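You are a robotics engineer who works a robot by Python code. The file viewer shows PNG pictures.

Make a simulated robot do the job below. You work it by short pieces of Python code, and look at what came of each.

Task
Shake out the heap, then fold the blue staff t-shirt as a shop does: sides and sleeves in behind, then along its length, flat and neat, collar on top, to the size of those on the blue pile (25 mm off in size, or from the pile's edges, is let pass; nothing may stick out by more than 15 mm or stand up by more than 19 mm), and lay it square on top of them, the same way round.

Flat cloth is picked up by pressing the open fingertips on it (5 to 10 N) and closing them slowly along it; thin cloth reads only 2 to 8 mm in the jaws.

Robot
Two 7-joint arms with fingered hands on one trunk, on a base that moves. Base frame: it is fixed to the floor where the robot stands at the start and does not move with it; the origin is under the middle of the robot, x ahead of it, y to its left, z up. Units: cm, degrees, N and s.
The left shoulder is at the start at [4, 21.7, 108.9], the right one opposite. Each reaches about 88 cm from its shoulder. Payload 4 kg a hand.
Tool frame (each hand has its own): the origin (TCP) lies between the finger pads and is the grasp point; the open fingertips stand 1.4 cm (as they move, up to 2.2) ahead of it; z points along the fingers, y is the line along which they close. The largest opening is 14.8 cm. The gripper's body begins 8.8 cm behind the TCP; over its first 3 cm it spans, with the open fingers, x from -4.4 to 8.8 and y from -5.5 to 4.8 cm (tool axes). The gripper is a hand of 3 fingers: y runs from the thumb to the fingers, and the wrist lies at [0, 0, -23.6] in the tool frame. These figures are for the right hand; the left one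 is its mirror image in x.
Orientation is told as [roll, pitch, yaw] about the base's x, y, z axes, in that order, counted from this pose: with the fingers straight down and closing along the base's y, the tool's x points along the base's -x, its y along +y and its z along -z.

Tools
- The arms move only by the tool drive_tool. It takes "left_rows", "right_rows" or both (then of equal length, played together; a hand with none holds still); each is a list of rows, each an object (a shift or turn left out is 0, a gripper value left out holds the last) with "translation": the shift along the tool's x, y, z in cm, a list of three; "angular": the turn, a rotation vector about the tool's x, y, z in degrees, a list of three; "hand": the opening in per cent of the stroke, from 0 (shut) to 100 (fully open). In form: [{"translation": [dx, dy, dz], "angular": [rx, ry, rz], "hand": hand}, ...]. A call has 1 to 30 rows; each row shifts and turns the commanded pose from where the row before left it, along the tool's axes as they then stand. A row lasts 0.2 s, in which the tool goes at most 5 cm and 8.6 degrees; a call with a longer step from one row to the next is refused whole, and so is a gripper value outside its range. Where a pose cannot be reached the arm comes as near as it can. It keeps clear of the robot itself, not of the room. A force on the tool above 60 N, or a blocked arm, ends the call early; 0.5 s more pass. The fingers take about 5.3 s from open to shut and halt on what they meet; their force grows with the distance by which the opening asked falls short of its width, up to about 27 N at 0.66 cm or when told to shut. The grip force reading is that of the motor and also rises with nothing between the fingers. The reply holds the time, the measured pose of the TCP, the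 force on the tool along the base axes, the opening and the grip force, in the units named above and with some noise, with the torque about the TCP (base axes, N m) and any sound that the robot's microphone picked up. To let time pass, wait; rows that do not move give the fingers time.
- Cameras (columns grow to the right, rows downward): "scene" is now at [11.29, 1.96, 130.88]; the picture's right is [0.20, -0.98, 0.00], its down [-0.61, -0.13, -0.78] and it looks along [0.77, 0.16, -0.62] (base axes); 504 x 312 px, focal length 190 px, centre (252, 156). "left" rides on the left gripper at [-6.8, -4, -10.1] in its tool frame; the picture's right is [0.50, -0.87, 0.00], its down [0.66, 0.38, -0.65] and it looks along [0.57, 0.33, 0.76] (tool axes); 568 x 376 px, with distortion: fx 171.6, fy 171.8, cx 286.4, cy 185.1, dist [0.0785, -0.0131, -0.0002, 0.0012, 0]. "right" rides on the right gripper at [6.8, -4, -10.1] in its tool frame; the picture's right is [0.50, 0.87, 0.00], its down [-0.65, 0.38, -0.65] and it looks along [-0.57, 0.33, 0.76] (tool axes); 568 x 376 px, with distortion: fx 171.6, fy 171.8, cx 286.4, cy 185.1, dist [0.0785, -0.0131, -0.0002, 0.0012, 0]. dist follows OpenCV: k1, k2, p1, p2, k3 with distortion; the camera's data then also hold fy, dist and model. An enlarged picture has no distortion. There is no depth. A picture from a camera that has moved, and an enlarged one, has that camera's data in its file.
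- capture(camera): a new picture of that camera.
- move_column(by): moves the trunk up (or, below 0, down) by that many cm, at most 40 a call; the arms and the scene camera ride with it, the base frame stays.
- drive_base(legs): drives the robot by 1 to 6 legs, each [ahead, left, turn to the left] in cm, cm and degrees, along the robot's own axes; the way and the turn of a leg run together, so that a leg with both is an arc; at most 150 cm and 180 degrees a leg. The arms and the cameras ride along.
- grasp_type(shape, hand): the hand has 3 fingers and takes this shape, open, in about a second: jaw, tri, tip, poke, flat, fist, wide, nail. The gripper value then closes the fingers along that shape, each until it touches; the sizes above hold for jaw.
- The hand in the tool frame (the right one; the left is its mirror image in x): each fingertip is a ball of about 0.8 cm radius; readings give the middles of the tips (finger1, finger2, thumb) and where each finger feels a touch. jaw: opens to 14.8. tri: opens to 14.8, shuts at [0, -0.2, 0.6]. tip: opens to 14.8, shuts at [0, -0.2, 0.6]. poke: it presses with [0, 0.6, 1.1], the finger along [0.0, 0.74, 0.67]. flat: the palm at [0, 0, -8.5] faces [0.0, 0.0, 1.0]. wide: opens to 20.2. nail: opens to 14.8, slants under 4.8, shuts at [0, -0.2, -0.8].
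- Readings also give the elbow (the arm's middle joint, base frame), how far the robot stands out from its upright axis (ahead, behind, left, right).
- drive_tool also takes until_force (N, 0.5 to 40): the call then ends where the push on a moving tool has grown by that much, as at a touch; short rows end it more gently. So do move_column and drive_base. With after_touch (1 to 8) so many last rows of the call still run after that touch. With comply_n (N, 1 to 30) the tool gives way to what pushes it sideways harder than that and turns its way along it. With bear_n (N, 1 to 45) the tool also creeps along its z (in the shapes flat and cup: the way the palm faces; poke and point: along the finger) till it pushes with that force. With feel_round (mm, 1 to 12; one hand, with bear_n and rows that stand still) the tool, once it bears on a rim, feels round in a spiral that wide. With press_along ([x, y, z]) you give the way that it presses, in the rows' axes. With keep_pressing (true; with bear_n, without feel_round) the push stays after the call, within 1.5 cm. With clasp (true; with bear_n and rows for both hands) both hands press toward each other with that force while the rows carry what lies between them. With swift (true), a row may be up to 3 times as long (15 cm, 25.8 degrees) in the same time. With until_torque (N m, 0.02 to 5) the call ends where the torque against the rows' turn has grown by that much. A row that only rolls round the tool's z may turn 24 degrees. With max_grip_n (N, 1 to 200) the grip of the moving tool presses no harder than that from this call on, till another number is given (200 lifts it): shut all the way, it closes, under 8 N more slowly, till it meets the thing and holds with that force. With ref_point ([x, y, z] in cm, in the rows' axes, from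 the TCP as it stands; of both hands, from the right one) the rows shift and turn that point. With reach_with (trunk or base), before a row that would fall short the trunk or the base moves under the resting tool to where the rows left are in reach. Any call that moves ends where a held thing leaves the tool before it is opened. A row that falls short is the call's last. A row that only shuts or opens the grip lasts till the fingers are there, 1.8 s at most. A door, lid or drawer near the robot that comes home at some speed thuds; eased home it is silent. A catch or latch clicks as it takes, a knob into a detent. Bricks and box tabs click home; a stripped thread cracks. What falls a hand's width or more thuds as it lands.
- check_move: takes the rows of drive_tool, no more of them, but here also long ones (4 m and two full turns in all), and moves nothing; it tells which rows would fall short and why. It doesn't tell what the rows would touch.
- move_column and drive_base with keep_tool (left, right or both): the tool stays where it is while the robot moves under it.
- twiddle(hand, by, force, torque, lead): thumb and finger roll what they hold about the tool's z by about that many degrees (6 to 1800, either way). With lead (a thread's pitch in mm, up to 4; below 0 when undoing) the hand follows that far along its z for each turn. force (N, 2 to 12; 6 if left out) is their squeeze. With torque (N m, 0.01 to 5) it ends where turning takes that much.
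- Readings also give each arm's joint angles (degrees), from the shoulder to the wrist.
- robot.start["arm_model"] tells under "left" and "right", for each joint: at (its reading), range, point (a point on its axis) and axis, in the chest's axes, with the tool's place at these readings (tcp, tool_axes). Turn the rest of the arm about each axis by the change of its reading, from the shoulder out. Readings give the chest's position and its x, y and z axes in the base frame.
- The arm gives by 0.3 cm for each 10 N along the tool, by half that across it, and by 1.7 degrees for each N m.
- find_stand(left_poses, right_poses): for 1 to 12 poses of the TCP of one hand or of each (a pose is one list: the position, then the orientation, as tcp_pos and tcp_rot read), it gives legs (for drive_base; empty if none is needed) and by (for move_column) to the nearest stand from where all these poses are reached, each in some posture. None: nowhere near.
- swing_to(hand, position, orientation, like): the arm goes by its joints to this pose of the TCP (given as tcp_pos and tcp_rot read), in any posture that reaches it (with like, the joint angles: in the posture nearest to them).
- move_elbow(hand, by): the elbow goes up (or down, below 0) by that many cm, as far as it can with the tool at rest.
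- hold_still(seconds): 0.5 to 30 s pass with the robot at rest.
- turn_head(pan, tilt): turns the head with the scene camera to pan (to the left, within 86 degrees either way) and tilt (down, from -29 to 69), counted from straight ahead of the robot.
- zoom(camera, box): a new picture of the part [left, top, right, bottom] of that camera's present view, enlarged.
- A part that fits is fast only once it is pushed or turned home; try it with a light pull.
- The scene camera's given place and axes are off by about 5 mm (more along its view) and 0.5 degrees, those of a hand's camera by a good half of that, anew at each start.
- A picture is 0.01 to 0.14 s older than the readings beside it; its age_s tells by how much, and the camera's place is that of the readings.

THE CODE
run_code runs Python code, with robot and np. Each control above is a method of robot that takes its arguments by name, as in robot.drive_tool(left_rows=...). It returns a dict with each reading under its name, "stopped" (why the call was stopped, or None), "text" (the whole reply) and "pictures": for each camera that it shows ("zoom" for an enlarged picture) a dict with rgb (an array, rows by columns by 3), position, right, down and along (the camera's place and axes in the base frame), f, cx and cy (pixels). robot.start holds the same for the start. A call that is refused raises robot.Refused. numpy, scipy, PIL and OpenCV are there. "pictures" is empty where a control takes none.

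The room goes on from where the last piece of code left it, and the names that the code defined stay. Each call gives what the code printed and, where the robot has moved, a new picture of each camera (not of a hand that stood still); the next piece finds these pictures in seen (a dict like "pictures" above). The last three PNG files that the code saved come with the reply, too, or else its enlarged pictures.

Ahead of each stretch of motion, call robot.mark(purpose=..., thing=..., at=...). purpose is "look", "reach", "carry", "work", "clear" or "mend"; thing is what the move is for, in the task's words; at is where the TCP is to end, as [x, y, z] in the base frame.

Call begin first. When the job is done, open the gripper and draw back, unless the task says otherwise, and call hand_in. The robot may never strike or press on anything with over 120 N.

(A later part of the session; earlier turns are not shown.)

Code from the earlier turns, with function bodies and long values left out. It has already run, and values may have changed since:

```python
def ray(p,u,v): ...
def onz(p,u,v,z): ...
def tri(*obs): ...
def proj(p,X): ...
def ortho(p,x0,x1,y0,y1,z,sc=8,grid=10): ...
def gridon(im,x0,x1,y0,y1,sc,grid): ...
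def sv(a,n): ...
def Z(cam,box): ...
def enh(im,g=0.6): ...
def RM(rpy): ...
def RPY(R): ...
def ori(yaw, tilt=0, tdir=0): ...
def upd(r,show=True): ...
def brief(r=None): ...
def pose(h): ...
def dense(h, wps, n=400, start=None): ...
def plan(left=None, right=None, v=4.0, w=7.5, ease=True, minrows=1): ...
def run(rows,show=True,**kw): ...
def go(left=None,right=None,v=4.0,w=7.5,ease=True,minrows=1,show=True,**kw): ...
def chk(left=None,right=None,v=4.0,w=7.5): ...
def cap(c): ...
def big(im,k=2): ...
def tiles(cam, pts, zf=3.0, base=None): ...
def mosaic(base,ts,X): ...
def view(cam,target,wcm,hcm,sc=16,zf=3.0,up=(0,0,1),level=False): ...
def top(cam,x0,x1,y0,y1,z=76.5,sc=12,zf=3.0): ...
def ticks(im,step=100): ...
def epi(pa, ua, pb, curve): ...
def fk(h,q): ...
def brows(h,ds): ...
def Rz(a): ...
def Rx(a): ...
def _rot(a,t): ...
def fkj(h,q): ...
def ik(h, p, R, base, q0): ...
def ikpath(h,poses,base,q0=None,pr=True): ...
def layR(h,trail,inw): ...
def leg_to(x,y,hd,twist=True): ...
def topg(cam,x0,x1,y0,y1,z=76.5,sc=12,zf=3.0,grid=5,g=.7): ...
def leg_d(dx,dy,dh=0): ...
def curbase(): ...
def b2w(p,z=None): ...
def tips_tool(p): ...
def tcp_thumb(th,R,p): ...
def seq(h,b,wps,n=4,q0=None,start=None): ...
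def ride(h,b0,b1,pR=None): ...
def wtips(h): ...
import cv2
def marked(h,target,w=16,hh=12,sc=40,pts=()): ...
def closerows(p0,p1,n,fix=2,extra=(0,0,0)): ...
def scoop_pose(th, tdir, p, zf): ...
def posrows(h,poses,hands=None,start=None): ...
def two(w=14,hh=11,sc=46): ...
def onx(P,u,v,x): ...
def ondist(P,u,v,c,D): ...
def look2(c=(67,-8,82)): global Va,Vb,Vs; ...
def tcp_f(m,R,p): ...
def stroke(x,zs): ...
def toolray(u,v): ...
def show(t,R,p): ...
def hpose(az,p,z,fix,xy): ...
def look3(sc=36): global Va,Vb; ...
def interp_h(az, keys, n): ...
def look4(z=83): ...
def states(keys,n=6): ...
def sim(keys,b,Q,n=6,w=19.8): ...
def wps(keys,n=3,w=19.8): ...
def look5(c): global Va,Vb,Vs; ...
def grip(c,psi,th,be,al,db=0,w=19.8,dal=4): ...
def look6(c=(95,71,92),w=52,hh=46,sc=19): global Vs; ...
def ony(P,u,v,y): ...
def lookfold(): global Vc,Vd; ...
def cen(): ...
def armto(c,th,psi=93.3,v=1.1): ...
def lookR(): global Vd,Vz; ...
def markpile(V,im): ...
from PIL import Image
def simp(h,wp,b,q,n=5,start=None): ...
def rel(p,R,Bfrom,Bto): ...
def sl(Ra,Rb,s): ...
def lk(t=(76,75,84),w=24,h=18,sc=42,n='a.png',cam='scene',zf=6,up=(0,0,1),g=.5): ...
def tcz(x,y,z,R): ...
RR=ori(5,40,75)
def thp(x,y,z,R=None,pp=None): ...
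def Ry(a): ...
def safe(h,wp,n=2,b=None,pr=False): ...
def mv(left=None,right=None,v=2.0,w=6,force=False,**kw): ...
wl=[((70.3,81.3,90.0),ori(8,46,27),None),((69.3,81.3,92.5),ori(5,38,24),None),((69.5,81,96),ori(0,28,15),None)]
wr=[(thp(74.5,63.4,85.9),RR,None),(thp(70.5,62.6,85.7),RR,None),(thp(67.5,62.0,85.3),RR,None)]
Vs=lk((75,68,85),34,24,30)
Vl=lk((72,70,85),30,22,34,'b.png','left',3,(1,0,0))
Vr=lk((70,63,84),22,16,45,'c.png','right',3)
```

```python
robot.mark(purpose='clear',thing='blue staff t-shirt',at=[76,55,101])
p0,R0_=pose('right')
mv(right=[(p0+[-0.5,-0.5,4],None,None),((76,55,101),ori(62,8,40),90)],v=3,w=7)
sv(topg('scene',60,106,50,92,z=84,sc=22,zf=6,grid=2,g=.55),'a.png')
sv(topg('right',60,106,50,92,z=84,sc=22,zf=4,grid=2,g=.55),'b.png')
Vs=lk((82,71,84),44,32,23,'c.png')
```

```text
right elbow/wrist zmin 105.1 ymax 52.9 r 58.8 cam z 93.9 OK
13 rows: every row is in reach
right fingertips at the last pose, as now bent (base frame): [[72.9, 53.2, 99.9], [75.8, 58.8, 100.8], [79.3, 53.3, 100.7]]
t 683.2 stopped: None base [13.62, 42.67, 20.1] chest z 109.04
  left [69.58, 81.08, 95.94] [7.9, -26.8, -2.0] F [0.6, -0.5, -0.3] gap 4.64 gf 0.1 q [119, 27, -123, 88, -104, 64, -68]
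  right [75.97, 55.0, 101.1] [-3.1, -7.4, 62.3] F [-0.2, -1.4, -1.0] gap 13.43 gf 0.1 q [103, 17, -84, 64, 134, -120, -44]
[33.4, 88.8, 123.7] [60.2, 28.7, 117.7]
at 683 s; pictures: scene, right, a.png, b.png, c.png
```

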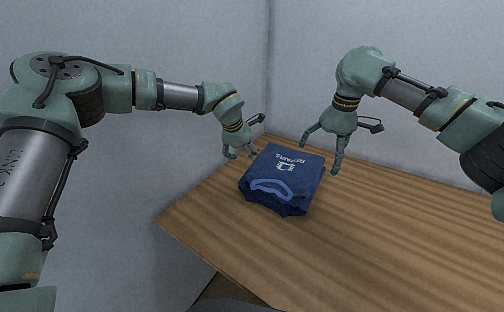

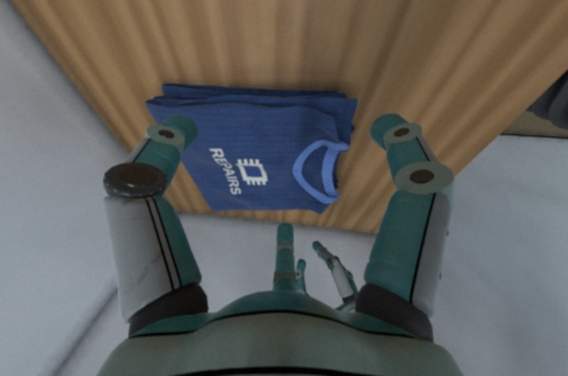

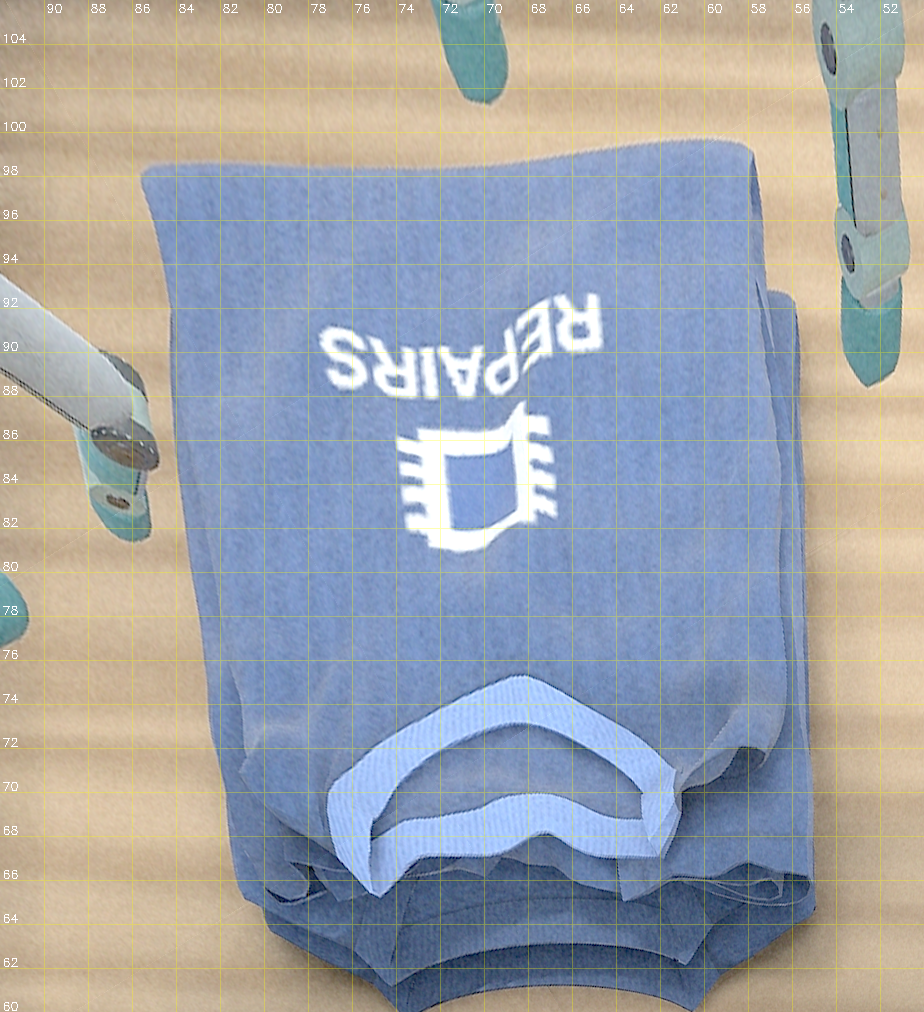

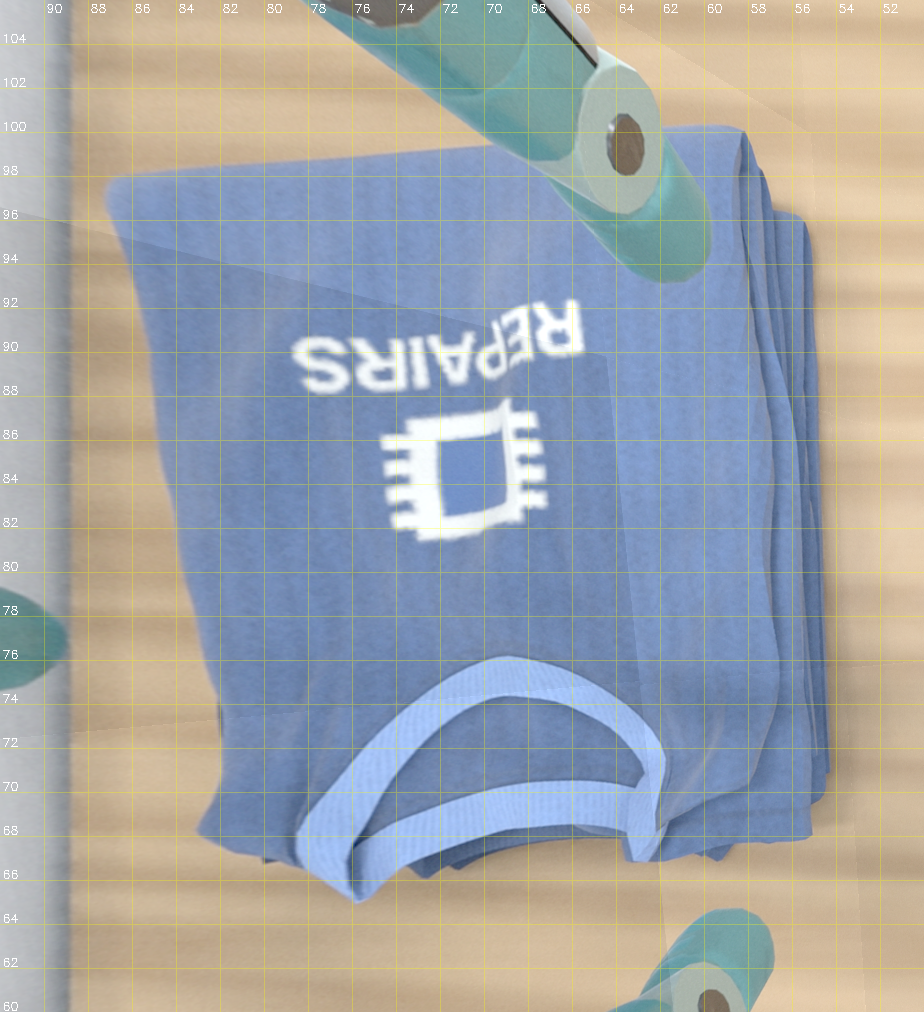

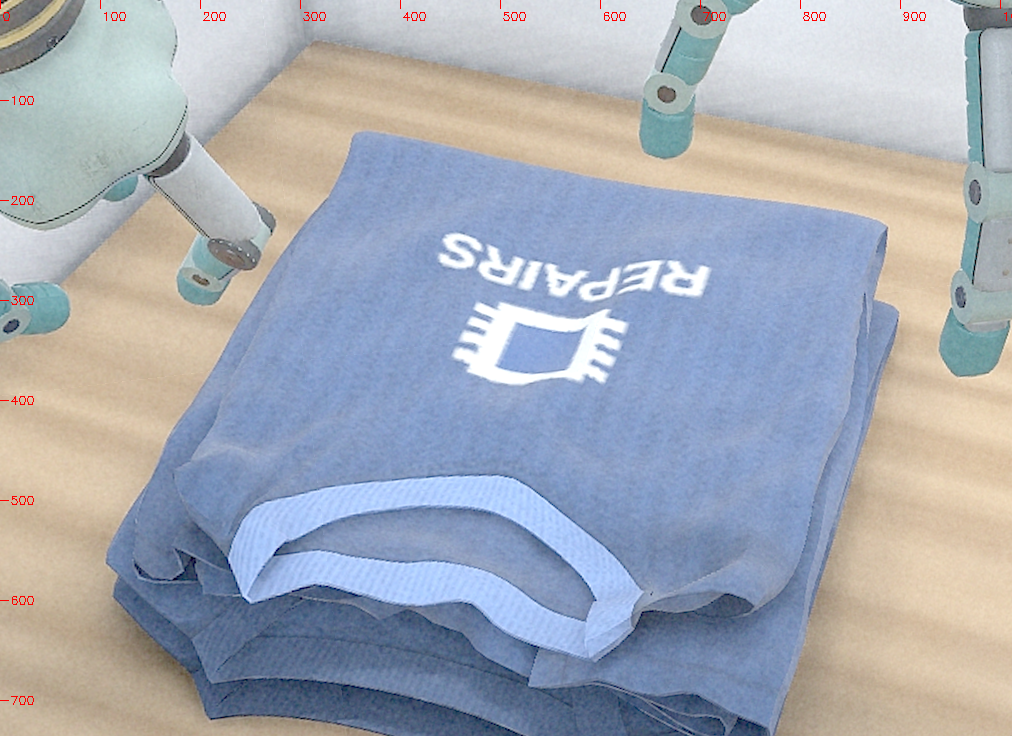

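```python
Vr=lk((82,70,84),46,34,22,'a.png','right',4); Vl=lk((75,72,84),32,26,31,'b.png','left',4,(1,0,0))
```

```text
at 683 s; pictures: a.png, b.png
```

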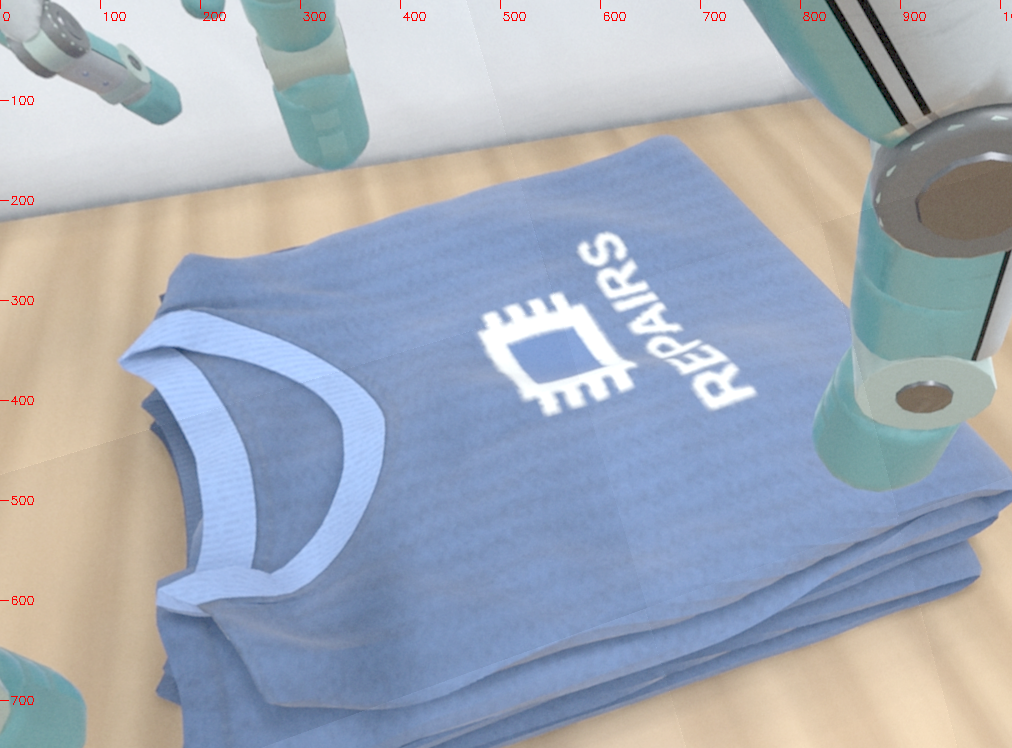

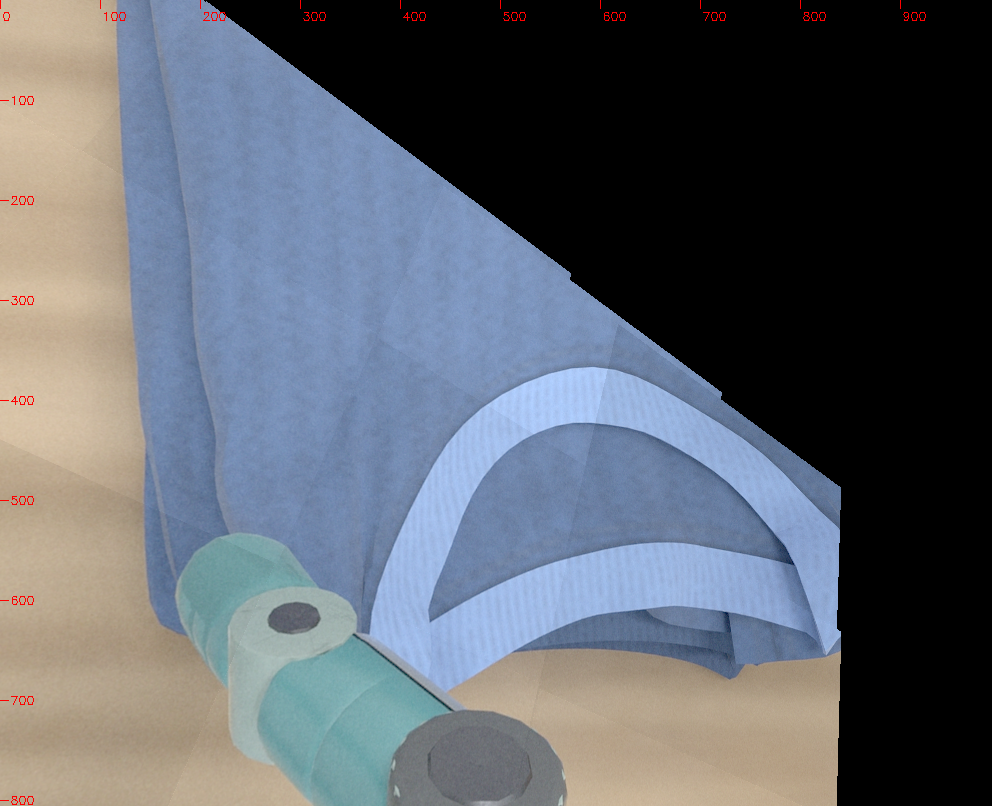

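```python
from scipy import ndimage as ndi
def grab(cam,x0,x1,y0,y1,zf,n=3,z=84):
    xs=np.linspace(x0,x1,12); ys=np.linspace(y0,y1,12); XX,YY=np.meshgrid(xs,ys,indexing='ij')
    X=np.stack([XX,YY,np.full_like(XX,z)],-1); acc=None
    for k in range(n):
        base,ts=tiles(cam,X,zf)
        if acc is None: acc=[dict(t) for t in ts]; S=[t['rgb'].astype(np.float32) for t in ts]
        else:
            for i,t in enumerate(ts): S[i]+=t['rgb']
    for t,s in zip(acc,S):
        g=np.log(s.mean(2)/n+4); t['g']=g.astype(np.float32)
    return acc
def rect(ts,X,s1,s2):
    out=np.zeros(X.shape[:2],np.float32); wt=np.zeros_like(out)
    for p in ts:
        uv=proj(p,X).astype(np.float32); Hh,W=p['g'].shape
        d=np.minimum(np.minimum(uv[...,0],W-uv[...,0]),np.minimum(uv[...,1],Hh-uv[...,1])); m=d>2
        if m.sum()<50: continue
        w=cv2.remap(p['g'],uv[...,0]-.5,uv[...,1]-.5,cv2.INTER_LINEAR,borderMode=cv2.BORDER_REPLICATE)
        b=cv2.GaussianBlur(w,(0,0),s1)-cv2.GaussianBlur(w,(0,0),s2)
        k=np.clip(d-2,0,40)*m; out+=b*k; wt+=k
    return out/np.maximum(wt,1e-3),wt>0
def sweep(TA,TB,x0,x1,y0,y1,zs,sc=10,s1=1.0,s2=4,win=12,off=(0,0)):
    xs=x1-np.arange(int((x1-x0)*sc))/sc; ys=y1-np.arange(int((y1-y0)*sc))/sc
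    XX,YY=np.meshgrid(xs,ys,indexing='ij'); C=[]
    for z in zs:
        X=np.stack([XX,YY,np.full_like(XX,z)],-1)
        a,ma=rect(TA,X,s1,s2); b,mb=rect(TB,X+[off[0],off[1],0],s1,s2)
        a=np.tanh(a/0.015); b=np.tanh(b/0.015)
        G=lambda q:cv2.GaussianBlur(q.astype(np.float32),(0,0),win)
        C.append(G(a*b)/np.sqrt(G(a*a)*G(b*b)+1e-6)*ma*mb)
    return np.array(C)
TS=grab('scene',62,104,53,89,6,n=4); TR=grab('right',62,104,53,89,4,n=2)
print(len(TS),len(TR))
zs=np.arange(80,88,0.15)
best=None
for oy in (-0.9,-0.6,-0.3,0,0.3,0.6,0.9):
    C=sweep(TS,TR,72,96,60,80,np.arange(82,86.5,0.2),off=(0,oy)); print(oy,round(float(C.max(0).mean()),3))
```

```text
4 9
-0.9 0.394
-0.6 0.428
-0.3 0.436
0 0.431
0.3 0.449
0.6 0.591
0.9 0.556
at 683 s; pictures: 2914_zoom.png, 2915_zoom.png, 2916_zoom.png
```

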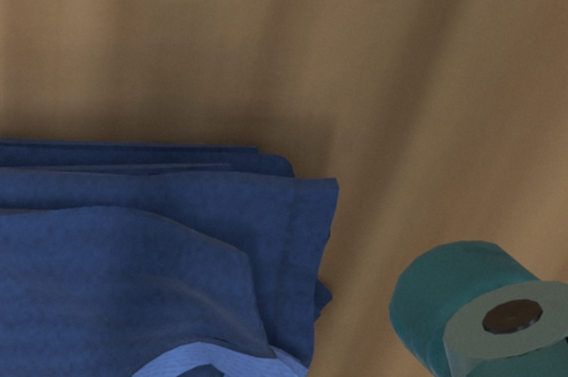

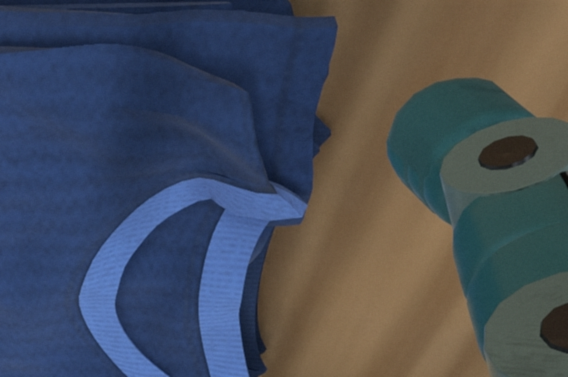

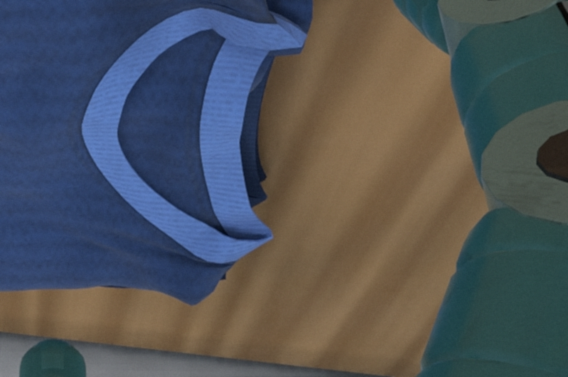

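```python
from PIL import ImageDraw
def hmap(TA,TB,off,name,x0=62,x1=104,y0=53,y1=89,win=8,zs=np.arange(81,87.6,0.12),thr=0.45):
    C=sweep(TA,TB,x0,x1,y0,y1,zs,off=off,win=win)
    Cs=C+0.6*ndi.gaussian_filter(C,(2,14,14))
    k=Cs.argmax(0); H=zs[k]; Q=np.take_along_axis(C,k[None],0)[0]
    col=cv2.applyColorMap(np.clip((H-82)/4.5*255,0,255).astype(np.uint8),cv2.COLORMAP_JET)[...,::-1].copy()
    col[Q<thr]=(col[Q<thr]*0.2).astype(np.uint8)
    S=2.4; im=Image.fromarray(cv2.resize(col,None,fx=S,fy=S,interpolation=cv2.INTER_NEAREST)); d=ImageDraw.Draw(im)
    for x in range(int(x0)+2,int(x1),2):
        d.text((0,(x1-x)*10*S-5),str(x),fill='white')
        for y in range(int(y0)+2,int(y1)-1,2):
            i,j=int((x1-x)*10),int((y1-y)*10)
            if Q[i,j]>thr: d.text((j*S-8,i*S-5),'%.1f'%(H[i,j]-80),fill='black')
    for y in range(int(y0)+2,int(y1)-1,2): d.text(((y1-y)*10*S-5,0),str(y),fill='white')
    im.save(name); return H,Q
H,Q_=hmap(TS,TR,(0,0.72),'a.png')
Ct=sweep(TS,TR,62,70,40,50,np.arange(76,80,0.1),off=(0,0.72),s2=10,win=25) if False else None
print(tri((Vs,213,683),(Vr,142,404)),tri((Vs,250,602),(Vr,118,360)),tri((Vs,592,660),(Vr,158,588),(Vl,826,654)))
```

```text
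(array([64.67, 76.63, 79.76]), [0.22, 0.22]) (array([65.16, 74.87, 84.44]), [0.31, 0.31]) (array([67.  , 62.01, 84.91]), [0.6, 0.62, 0.38])
at 683 s; pictures: a.png
```

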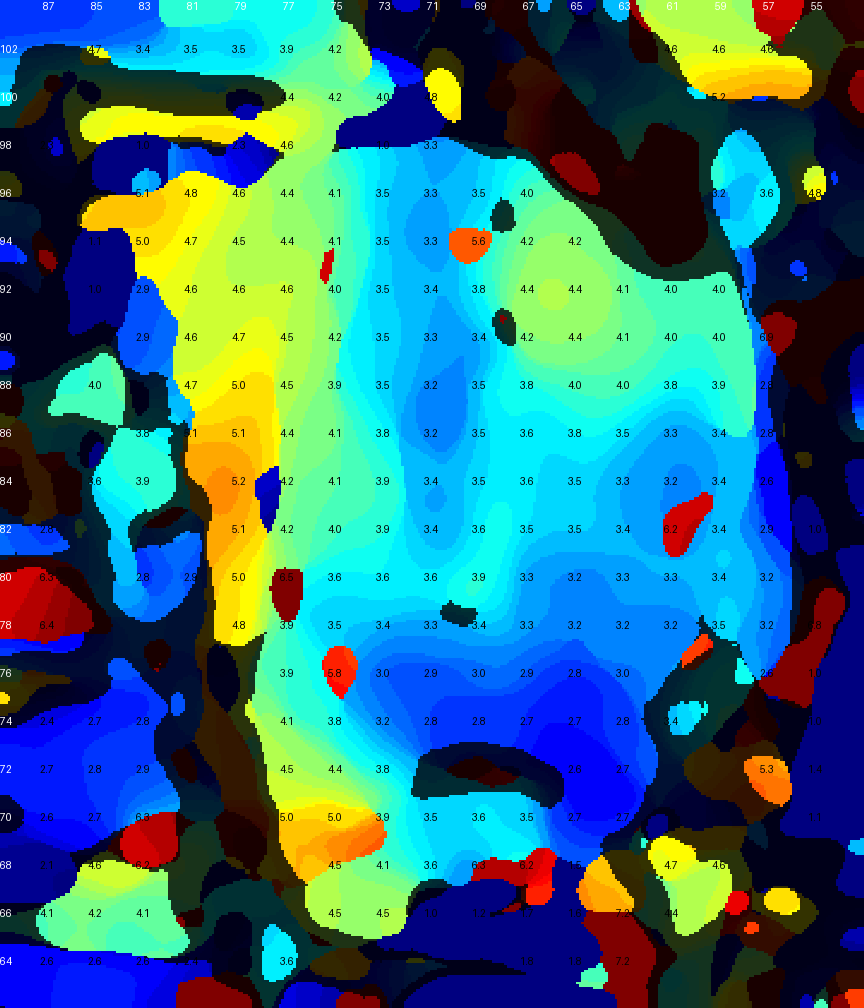

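```python
Vs1=lk((70,78,84),16,12,62,'a.png'); Vr1=lk((70,78,84),18,13,55,'b.png','right',6); Vs2=lk((70,59,83),16,12,62,'c.png')
```

```text
at 683 s; pictures: a.png, b.png, c.png
```

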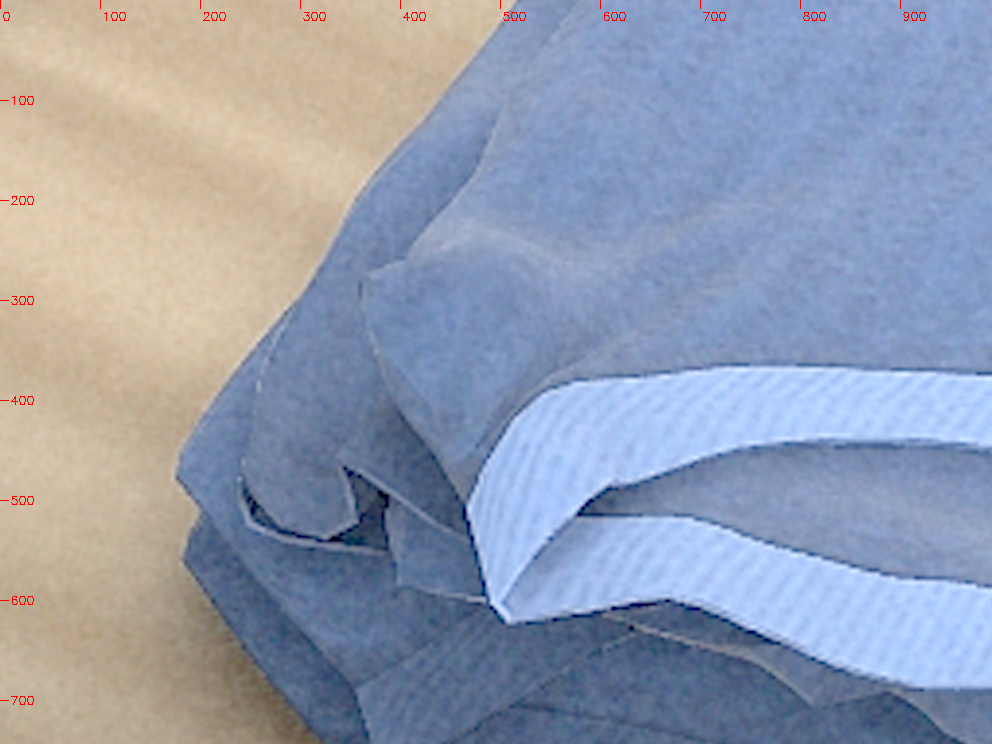

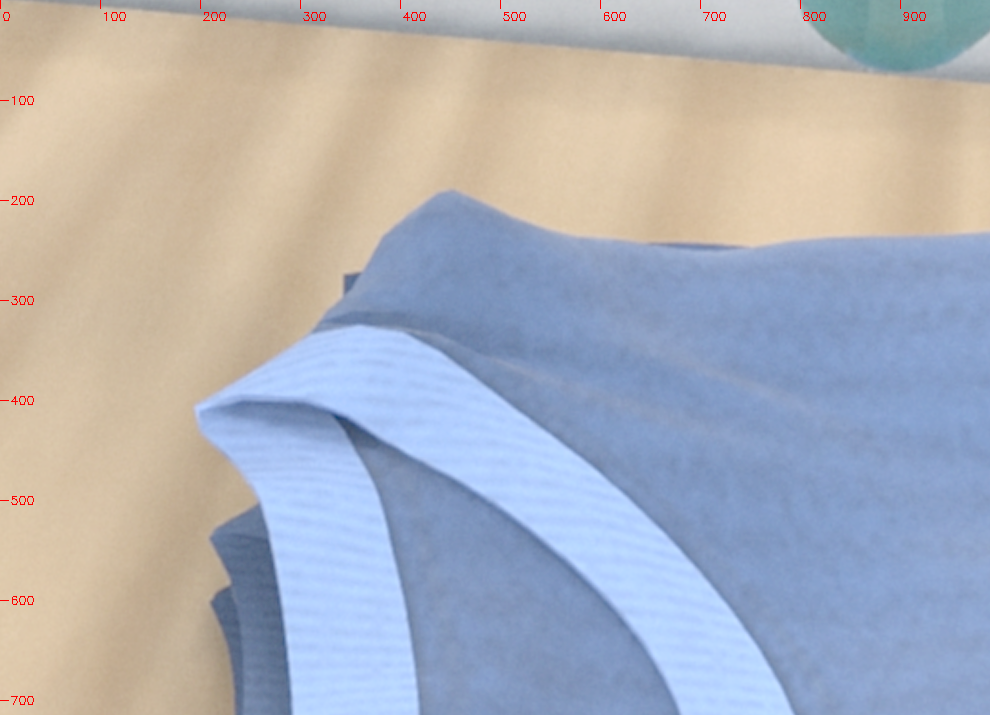

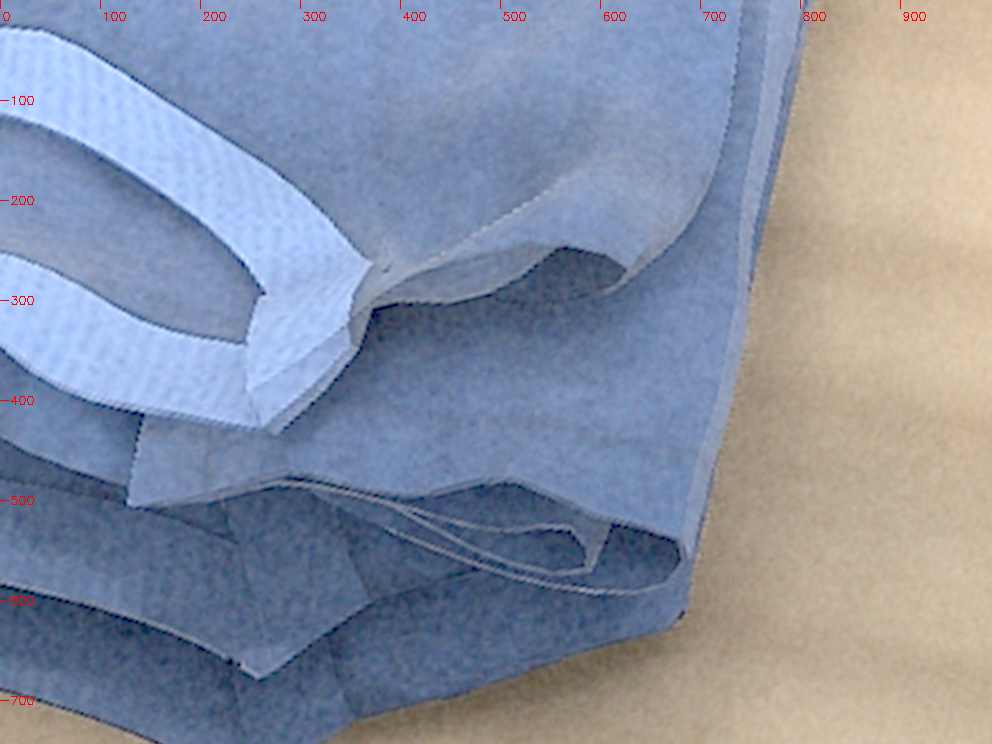

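```python
Vr2=lk((70,59,83),18,14,55,'a.png','right',5); Vr3=lk((96,82,84),18,13,55,'b.png','right',6); Vs3=lk((96,82,84),18,13,55,'c.png')
```

```text
at 683 s; pictures: a.png, b.png, c.png
```

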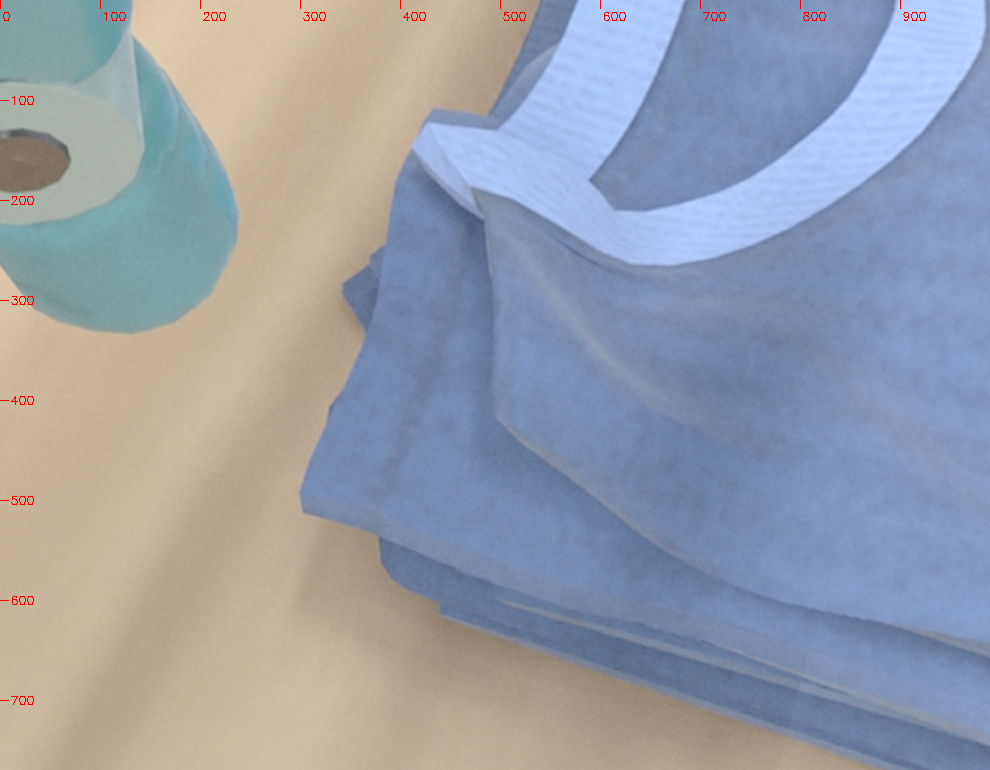

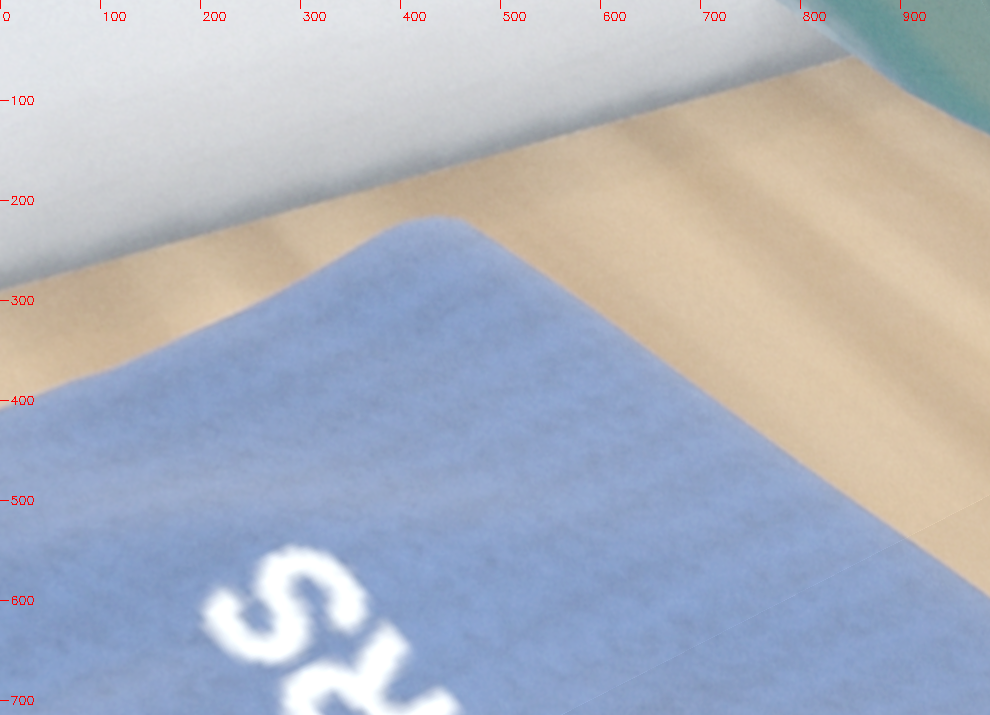

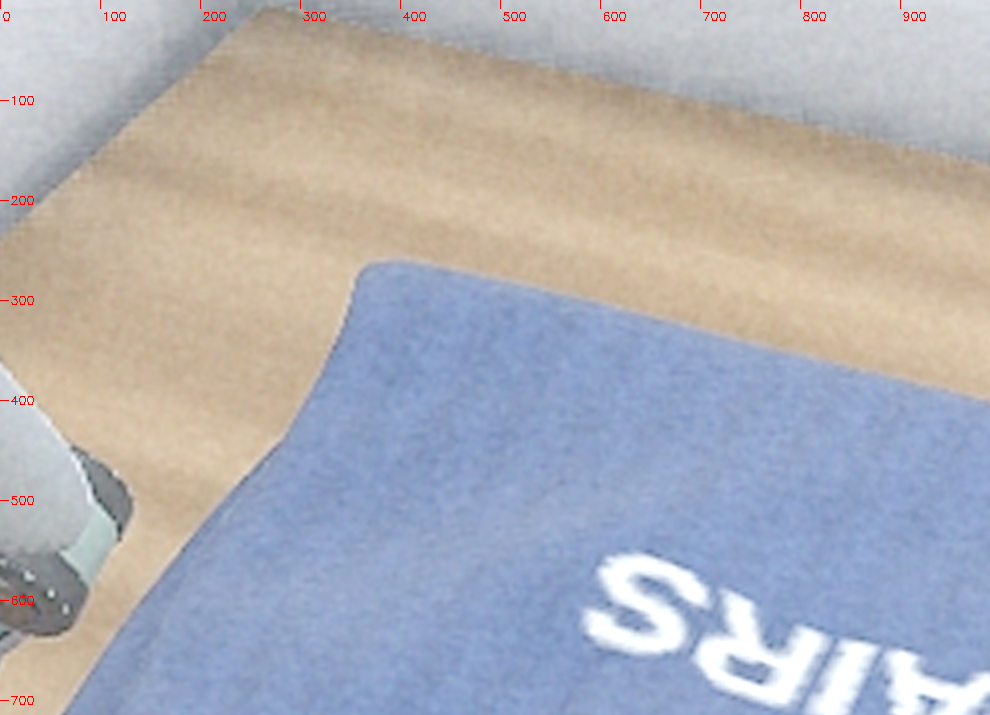

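```python
def pf(X):
    d=Rz(-4)@(np.array(X,float)-[83,70.4,0]); return np.round(d,1)
for k,o in {'shL':((Vs1,362,282),(Vr1,450,190)),'neckL':((Vs1,468,510),(Vr1,315,332)),'tipL':((Vs1,508,622),(Vr1,196,410)),
 'hemL':((Vs1,238,485),(Vr1,344,275)),
 'shR':((Vs2,558,245),(Vr2,497,415)),'neckR':((Vs2,372,265),(Vr2,470,190)),'tipR':((Vs2,250,390),(Vr2,412,147)),'tipR2':((Vs2,275,432),(Vr2,430,110)),
 'hemR':((Vs2,680,540),(Vr2,302,510)),'pileTipR':((Vs2,258,678),(Vr2,378,250)),
 'foldL':((Vs3,365,268),(Vr3,420,218)),'foldR':((Vs,886,226),(Vr,1011,490))}.items():
    X,e=tri(*o); print(k,np.round(X,1),e,'pile frame',pf(X))
for k,p_ in {'farR':(101.3,58.3,81.2),'farL':(99.9,85.2,81.2),'tipR':(65.6,61.7,80),'tipL':(64.9,76.4,80),'shR':(70.3,55.9,81),'shL':(68.1,83.1,81),'Ledge':(75,84.3,81),'Redge':(72,56,81)}.items(): print('pile',k,pf(p_))
```

```text
shL [68.8 79.8 86.1] [0.17, 0.17] pile frame [-13.5  10.4  86.1]
neckL [66.8 76.7 84.7] [0.45, 0.45] pile frame [-15.7   7.4  84.7]
tipL [65.1 74.8 84.4] [0.29, 0.29] pile frame [-17.5   5.7  84.4]
hemL [66.5 80.7 83.2] [0.2, 0.2] pile frame [-15.8  11.5  83.2]
shR [70.7 57.8 85.2] [0.35, 0.35] pile frame [-13.2 -11.7  85.2]
neckR [68.8 60.7 86.2] [0.04, 0.04] pile frame [-14.8  -8.7  86.2]
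tipR [67.1 62.2 84.8] [0.06, 0.06] pile frame [-16.4  -7.1  84.8]
tipR2 [67.  62.4 84.6] [0.67, 0.67] pile frame [-16.6  -6.9  84.6]
hemR [67.6 55.6 82.4] [0.07, 0.07] pile frame [-16.4 -13.7  82.4]
pileTipR [65.8 62.3 79.6] [0.31, 0.31] pile frame [-17.7  -6.9  79.6]
foldL [95.9 84.6 85.5] [0.16, 0.16] pile frame [13.8 13.2 85.5]
foldR [99.4 58.1 84. ] [0.26, 0.26] pile frame [ 15.5 -13.5  84. ]
pile farR [ 17.4 -13.3  81.2]
pile farL [17.9 13.6 81.2]
pile tipR [-18.   -7.5  80. ]
pile tipL [-17.6   7.2  80. ]
pile shR [-13.7 -13.6  81. ]
pile shL [-14.   13.7  81. ]
pile Ledge [-7.  14.4 81. ]
pile Redge [-12.  -13.6  81. ]
at 683 s; pictures: none, as the robot has not moved
```

```python
Rb=ori(-5,10,10); Rc=ori(40,10,40)
robot.mark(purpose='work',thing='blue staff t-shirt (smooth shoulders)',at=[69.6,81,85.4])
wl=[(tcz(72,77.5,89,Rb),Rb,6),(tcz(71.8,77.2,85.8,Rb),Rb,6),(tcz(71.6,77.3,84.75,Rb),Rb,6)]
wr=[(tcz(73,60.5,90,Rc),Rc,6),(tcz(73,61,85.4,Rc),Rc,6),(tcz(72.8,60.9,84.1,Rc),Rc,6)]
mv(left=wl[:1],right=wr[:1],v=1.0,w=5,minrows=22,show=False)
mv(left=wl[1:],right=wr[1:],v=0.9)
Vs=lk((72,69,84),34,22,30,'a.png')
```

```text
left elbow/wrist zmin 112.8 ymax 86.0 r 59.3 cam z 102.8 OK
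right elbow/wrist zmin 111.7 ymax 57.8 r 57.4 cam z 100.8 OK
14 rows: every row is in reach
left fingertips at the last pose, as now bent (base frame): [[74.8, 78.8, 89.6], [69.5, 79.3, 88.7], [71.8, 74.3, 88.9]]
right fingertips at the last pose, as now bent (base frame): [[65.8, 59.3, 88.8], [75.6, 67.5, 91.1], [77.9, 54.8, 89.9]]
[40.5, 82.6, 118.5] [60.7, 31.1, 112.3]
left elbow/wrist zmin 108.5 ymax 83.5 r 59.1 cam z 98.5 OK
right elbow/wrist zmin 107.2 ymax 58.3 r 56.8 cam z 94.9 OK
8 rows: every row is in reach
left fingertips at the last pose, as now bent (base frame): [[72.7, 77.8, 85.0], [70.6, 78.0, 84.6], [71.5, 76.0, 84.7]]
right fingertips at the last pose, as now bent (base frame): [[71.7, 60.6, 83.9], [73.3, 62.1, 84.3], [73.6, 60.0, 84.1]]
t 690.1 stopped: None base [13.62, 42.67, 20.1] chest z 109.04
  left [71.5, 77.24, 85.36] [2.3, -9.7, -5.0] F [0.8, -0.7, 1.4] gap 0.92 gf 0.0 q [104, 15, -122, 63, -90, 74, -93]
  right [72.75, 60.88, 84.73] [0.1, -10.5, 40.0] F [0.6, -0.3, -0.4] gap 0.85 gf 0.1 q [89, 14, -90, 73, 112, -98, -20]
[40.8, 83.2, 116.3] [60.9, 31.1, 108.4]
at 690 s; pictures: scene, right, left, a.png
```

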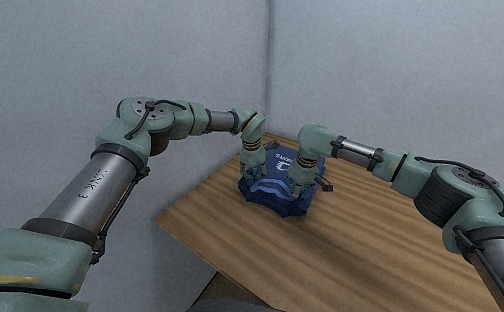

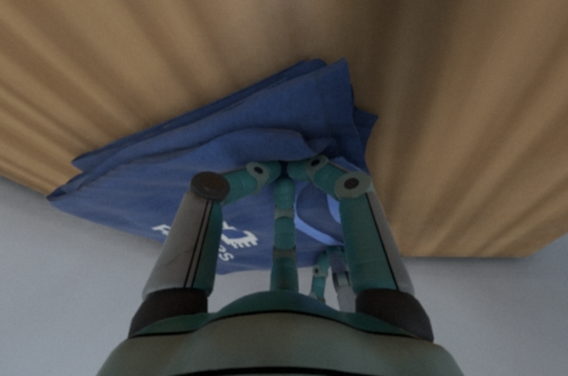

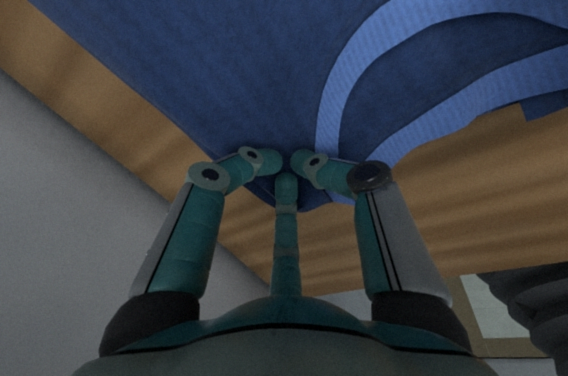

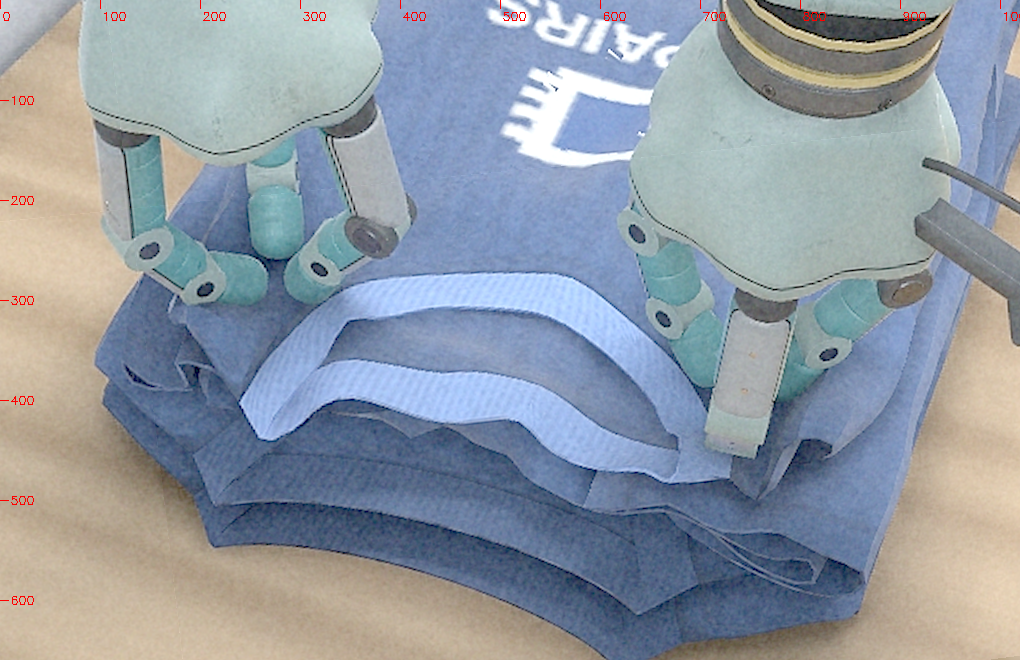

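```python
wl=[(tcz(71.5,77.8,84.7,Rb),Rb,None),(tcz(71.1,79.5,84.6,Rb),Rb,None)]
wr=[(tcz(72.6,60.5,83.8,Rc),Rc,None),(tcz(71.7,58.9,83.8,Rc),Rc,None)]
mv(left=wl,right=wr,v=0.5)
Vs=lk((72,69,84),34,22,30,'a.png'); Vr=lk((71,59,83),18,14,55,'b.png','right',3); Vl=lk((72,78,84),20,16,50,'c.png','left',3,(1,0,0))
```

```text
left elbow/wrist zmin 108.4 ymax 84.7 r 58.8 cam z 98.4 OK
right elbow/wrist zmin 107.2 ymax 57.9 r 56.3 cam z 94.6 OK
7 rows: every row is in reach
left fingertips at the last pose, as now bent (base frame): [[72.2, 80.0, 84.8], [70.1, 80.2, 84.4], [71.0, 78.2, 84.5]]
right fingertips at the last pose, as now bent (base frame): [[70.5, 58.6, 83.6], [72.1, 60.1, 84.0], [72.5, 58.0, 83.8]]
t 692.1 stopped: None base [13.62, 42.67, 20.1] chest z 109.04
  left [71.0, 79.51, 85.18] [2.9, -9.8, -5.7] F [0.5, -1.7, 0.7] gap 0.94 gf 0.0 q [104, 17, -122, 64, -91, 74, -95]
  right [71.61, 58.9, 84.4] [0.2, -10.0, 40.0] F [0.7, 1.3, 1.3] gap 0.92 gf 0.0 q [89, 17, -90, 79, 112, -98, -17]
[40.1, 84.4, 116.2] [61.3, 28.9, 108.4]
at 692 s; pictures: scene, right, left, a.png, b.png, c.png
```

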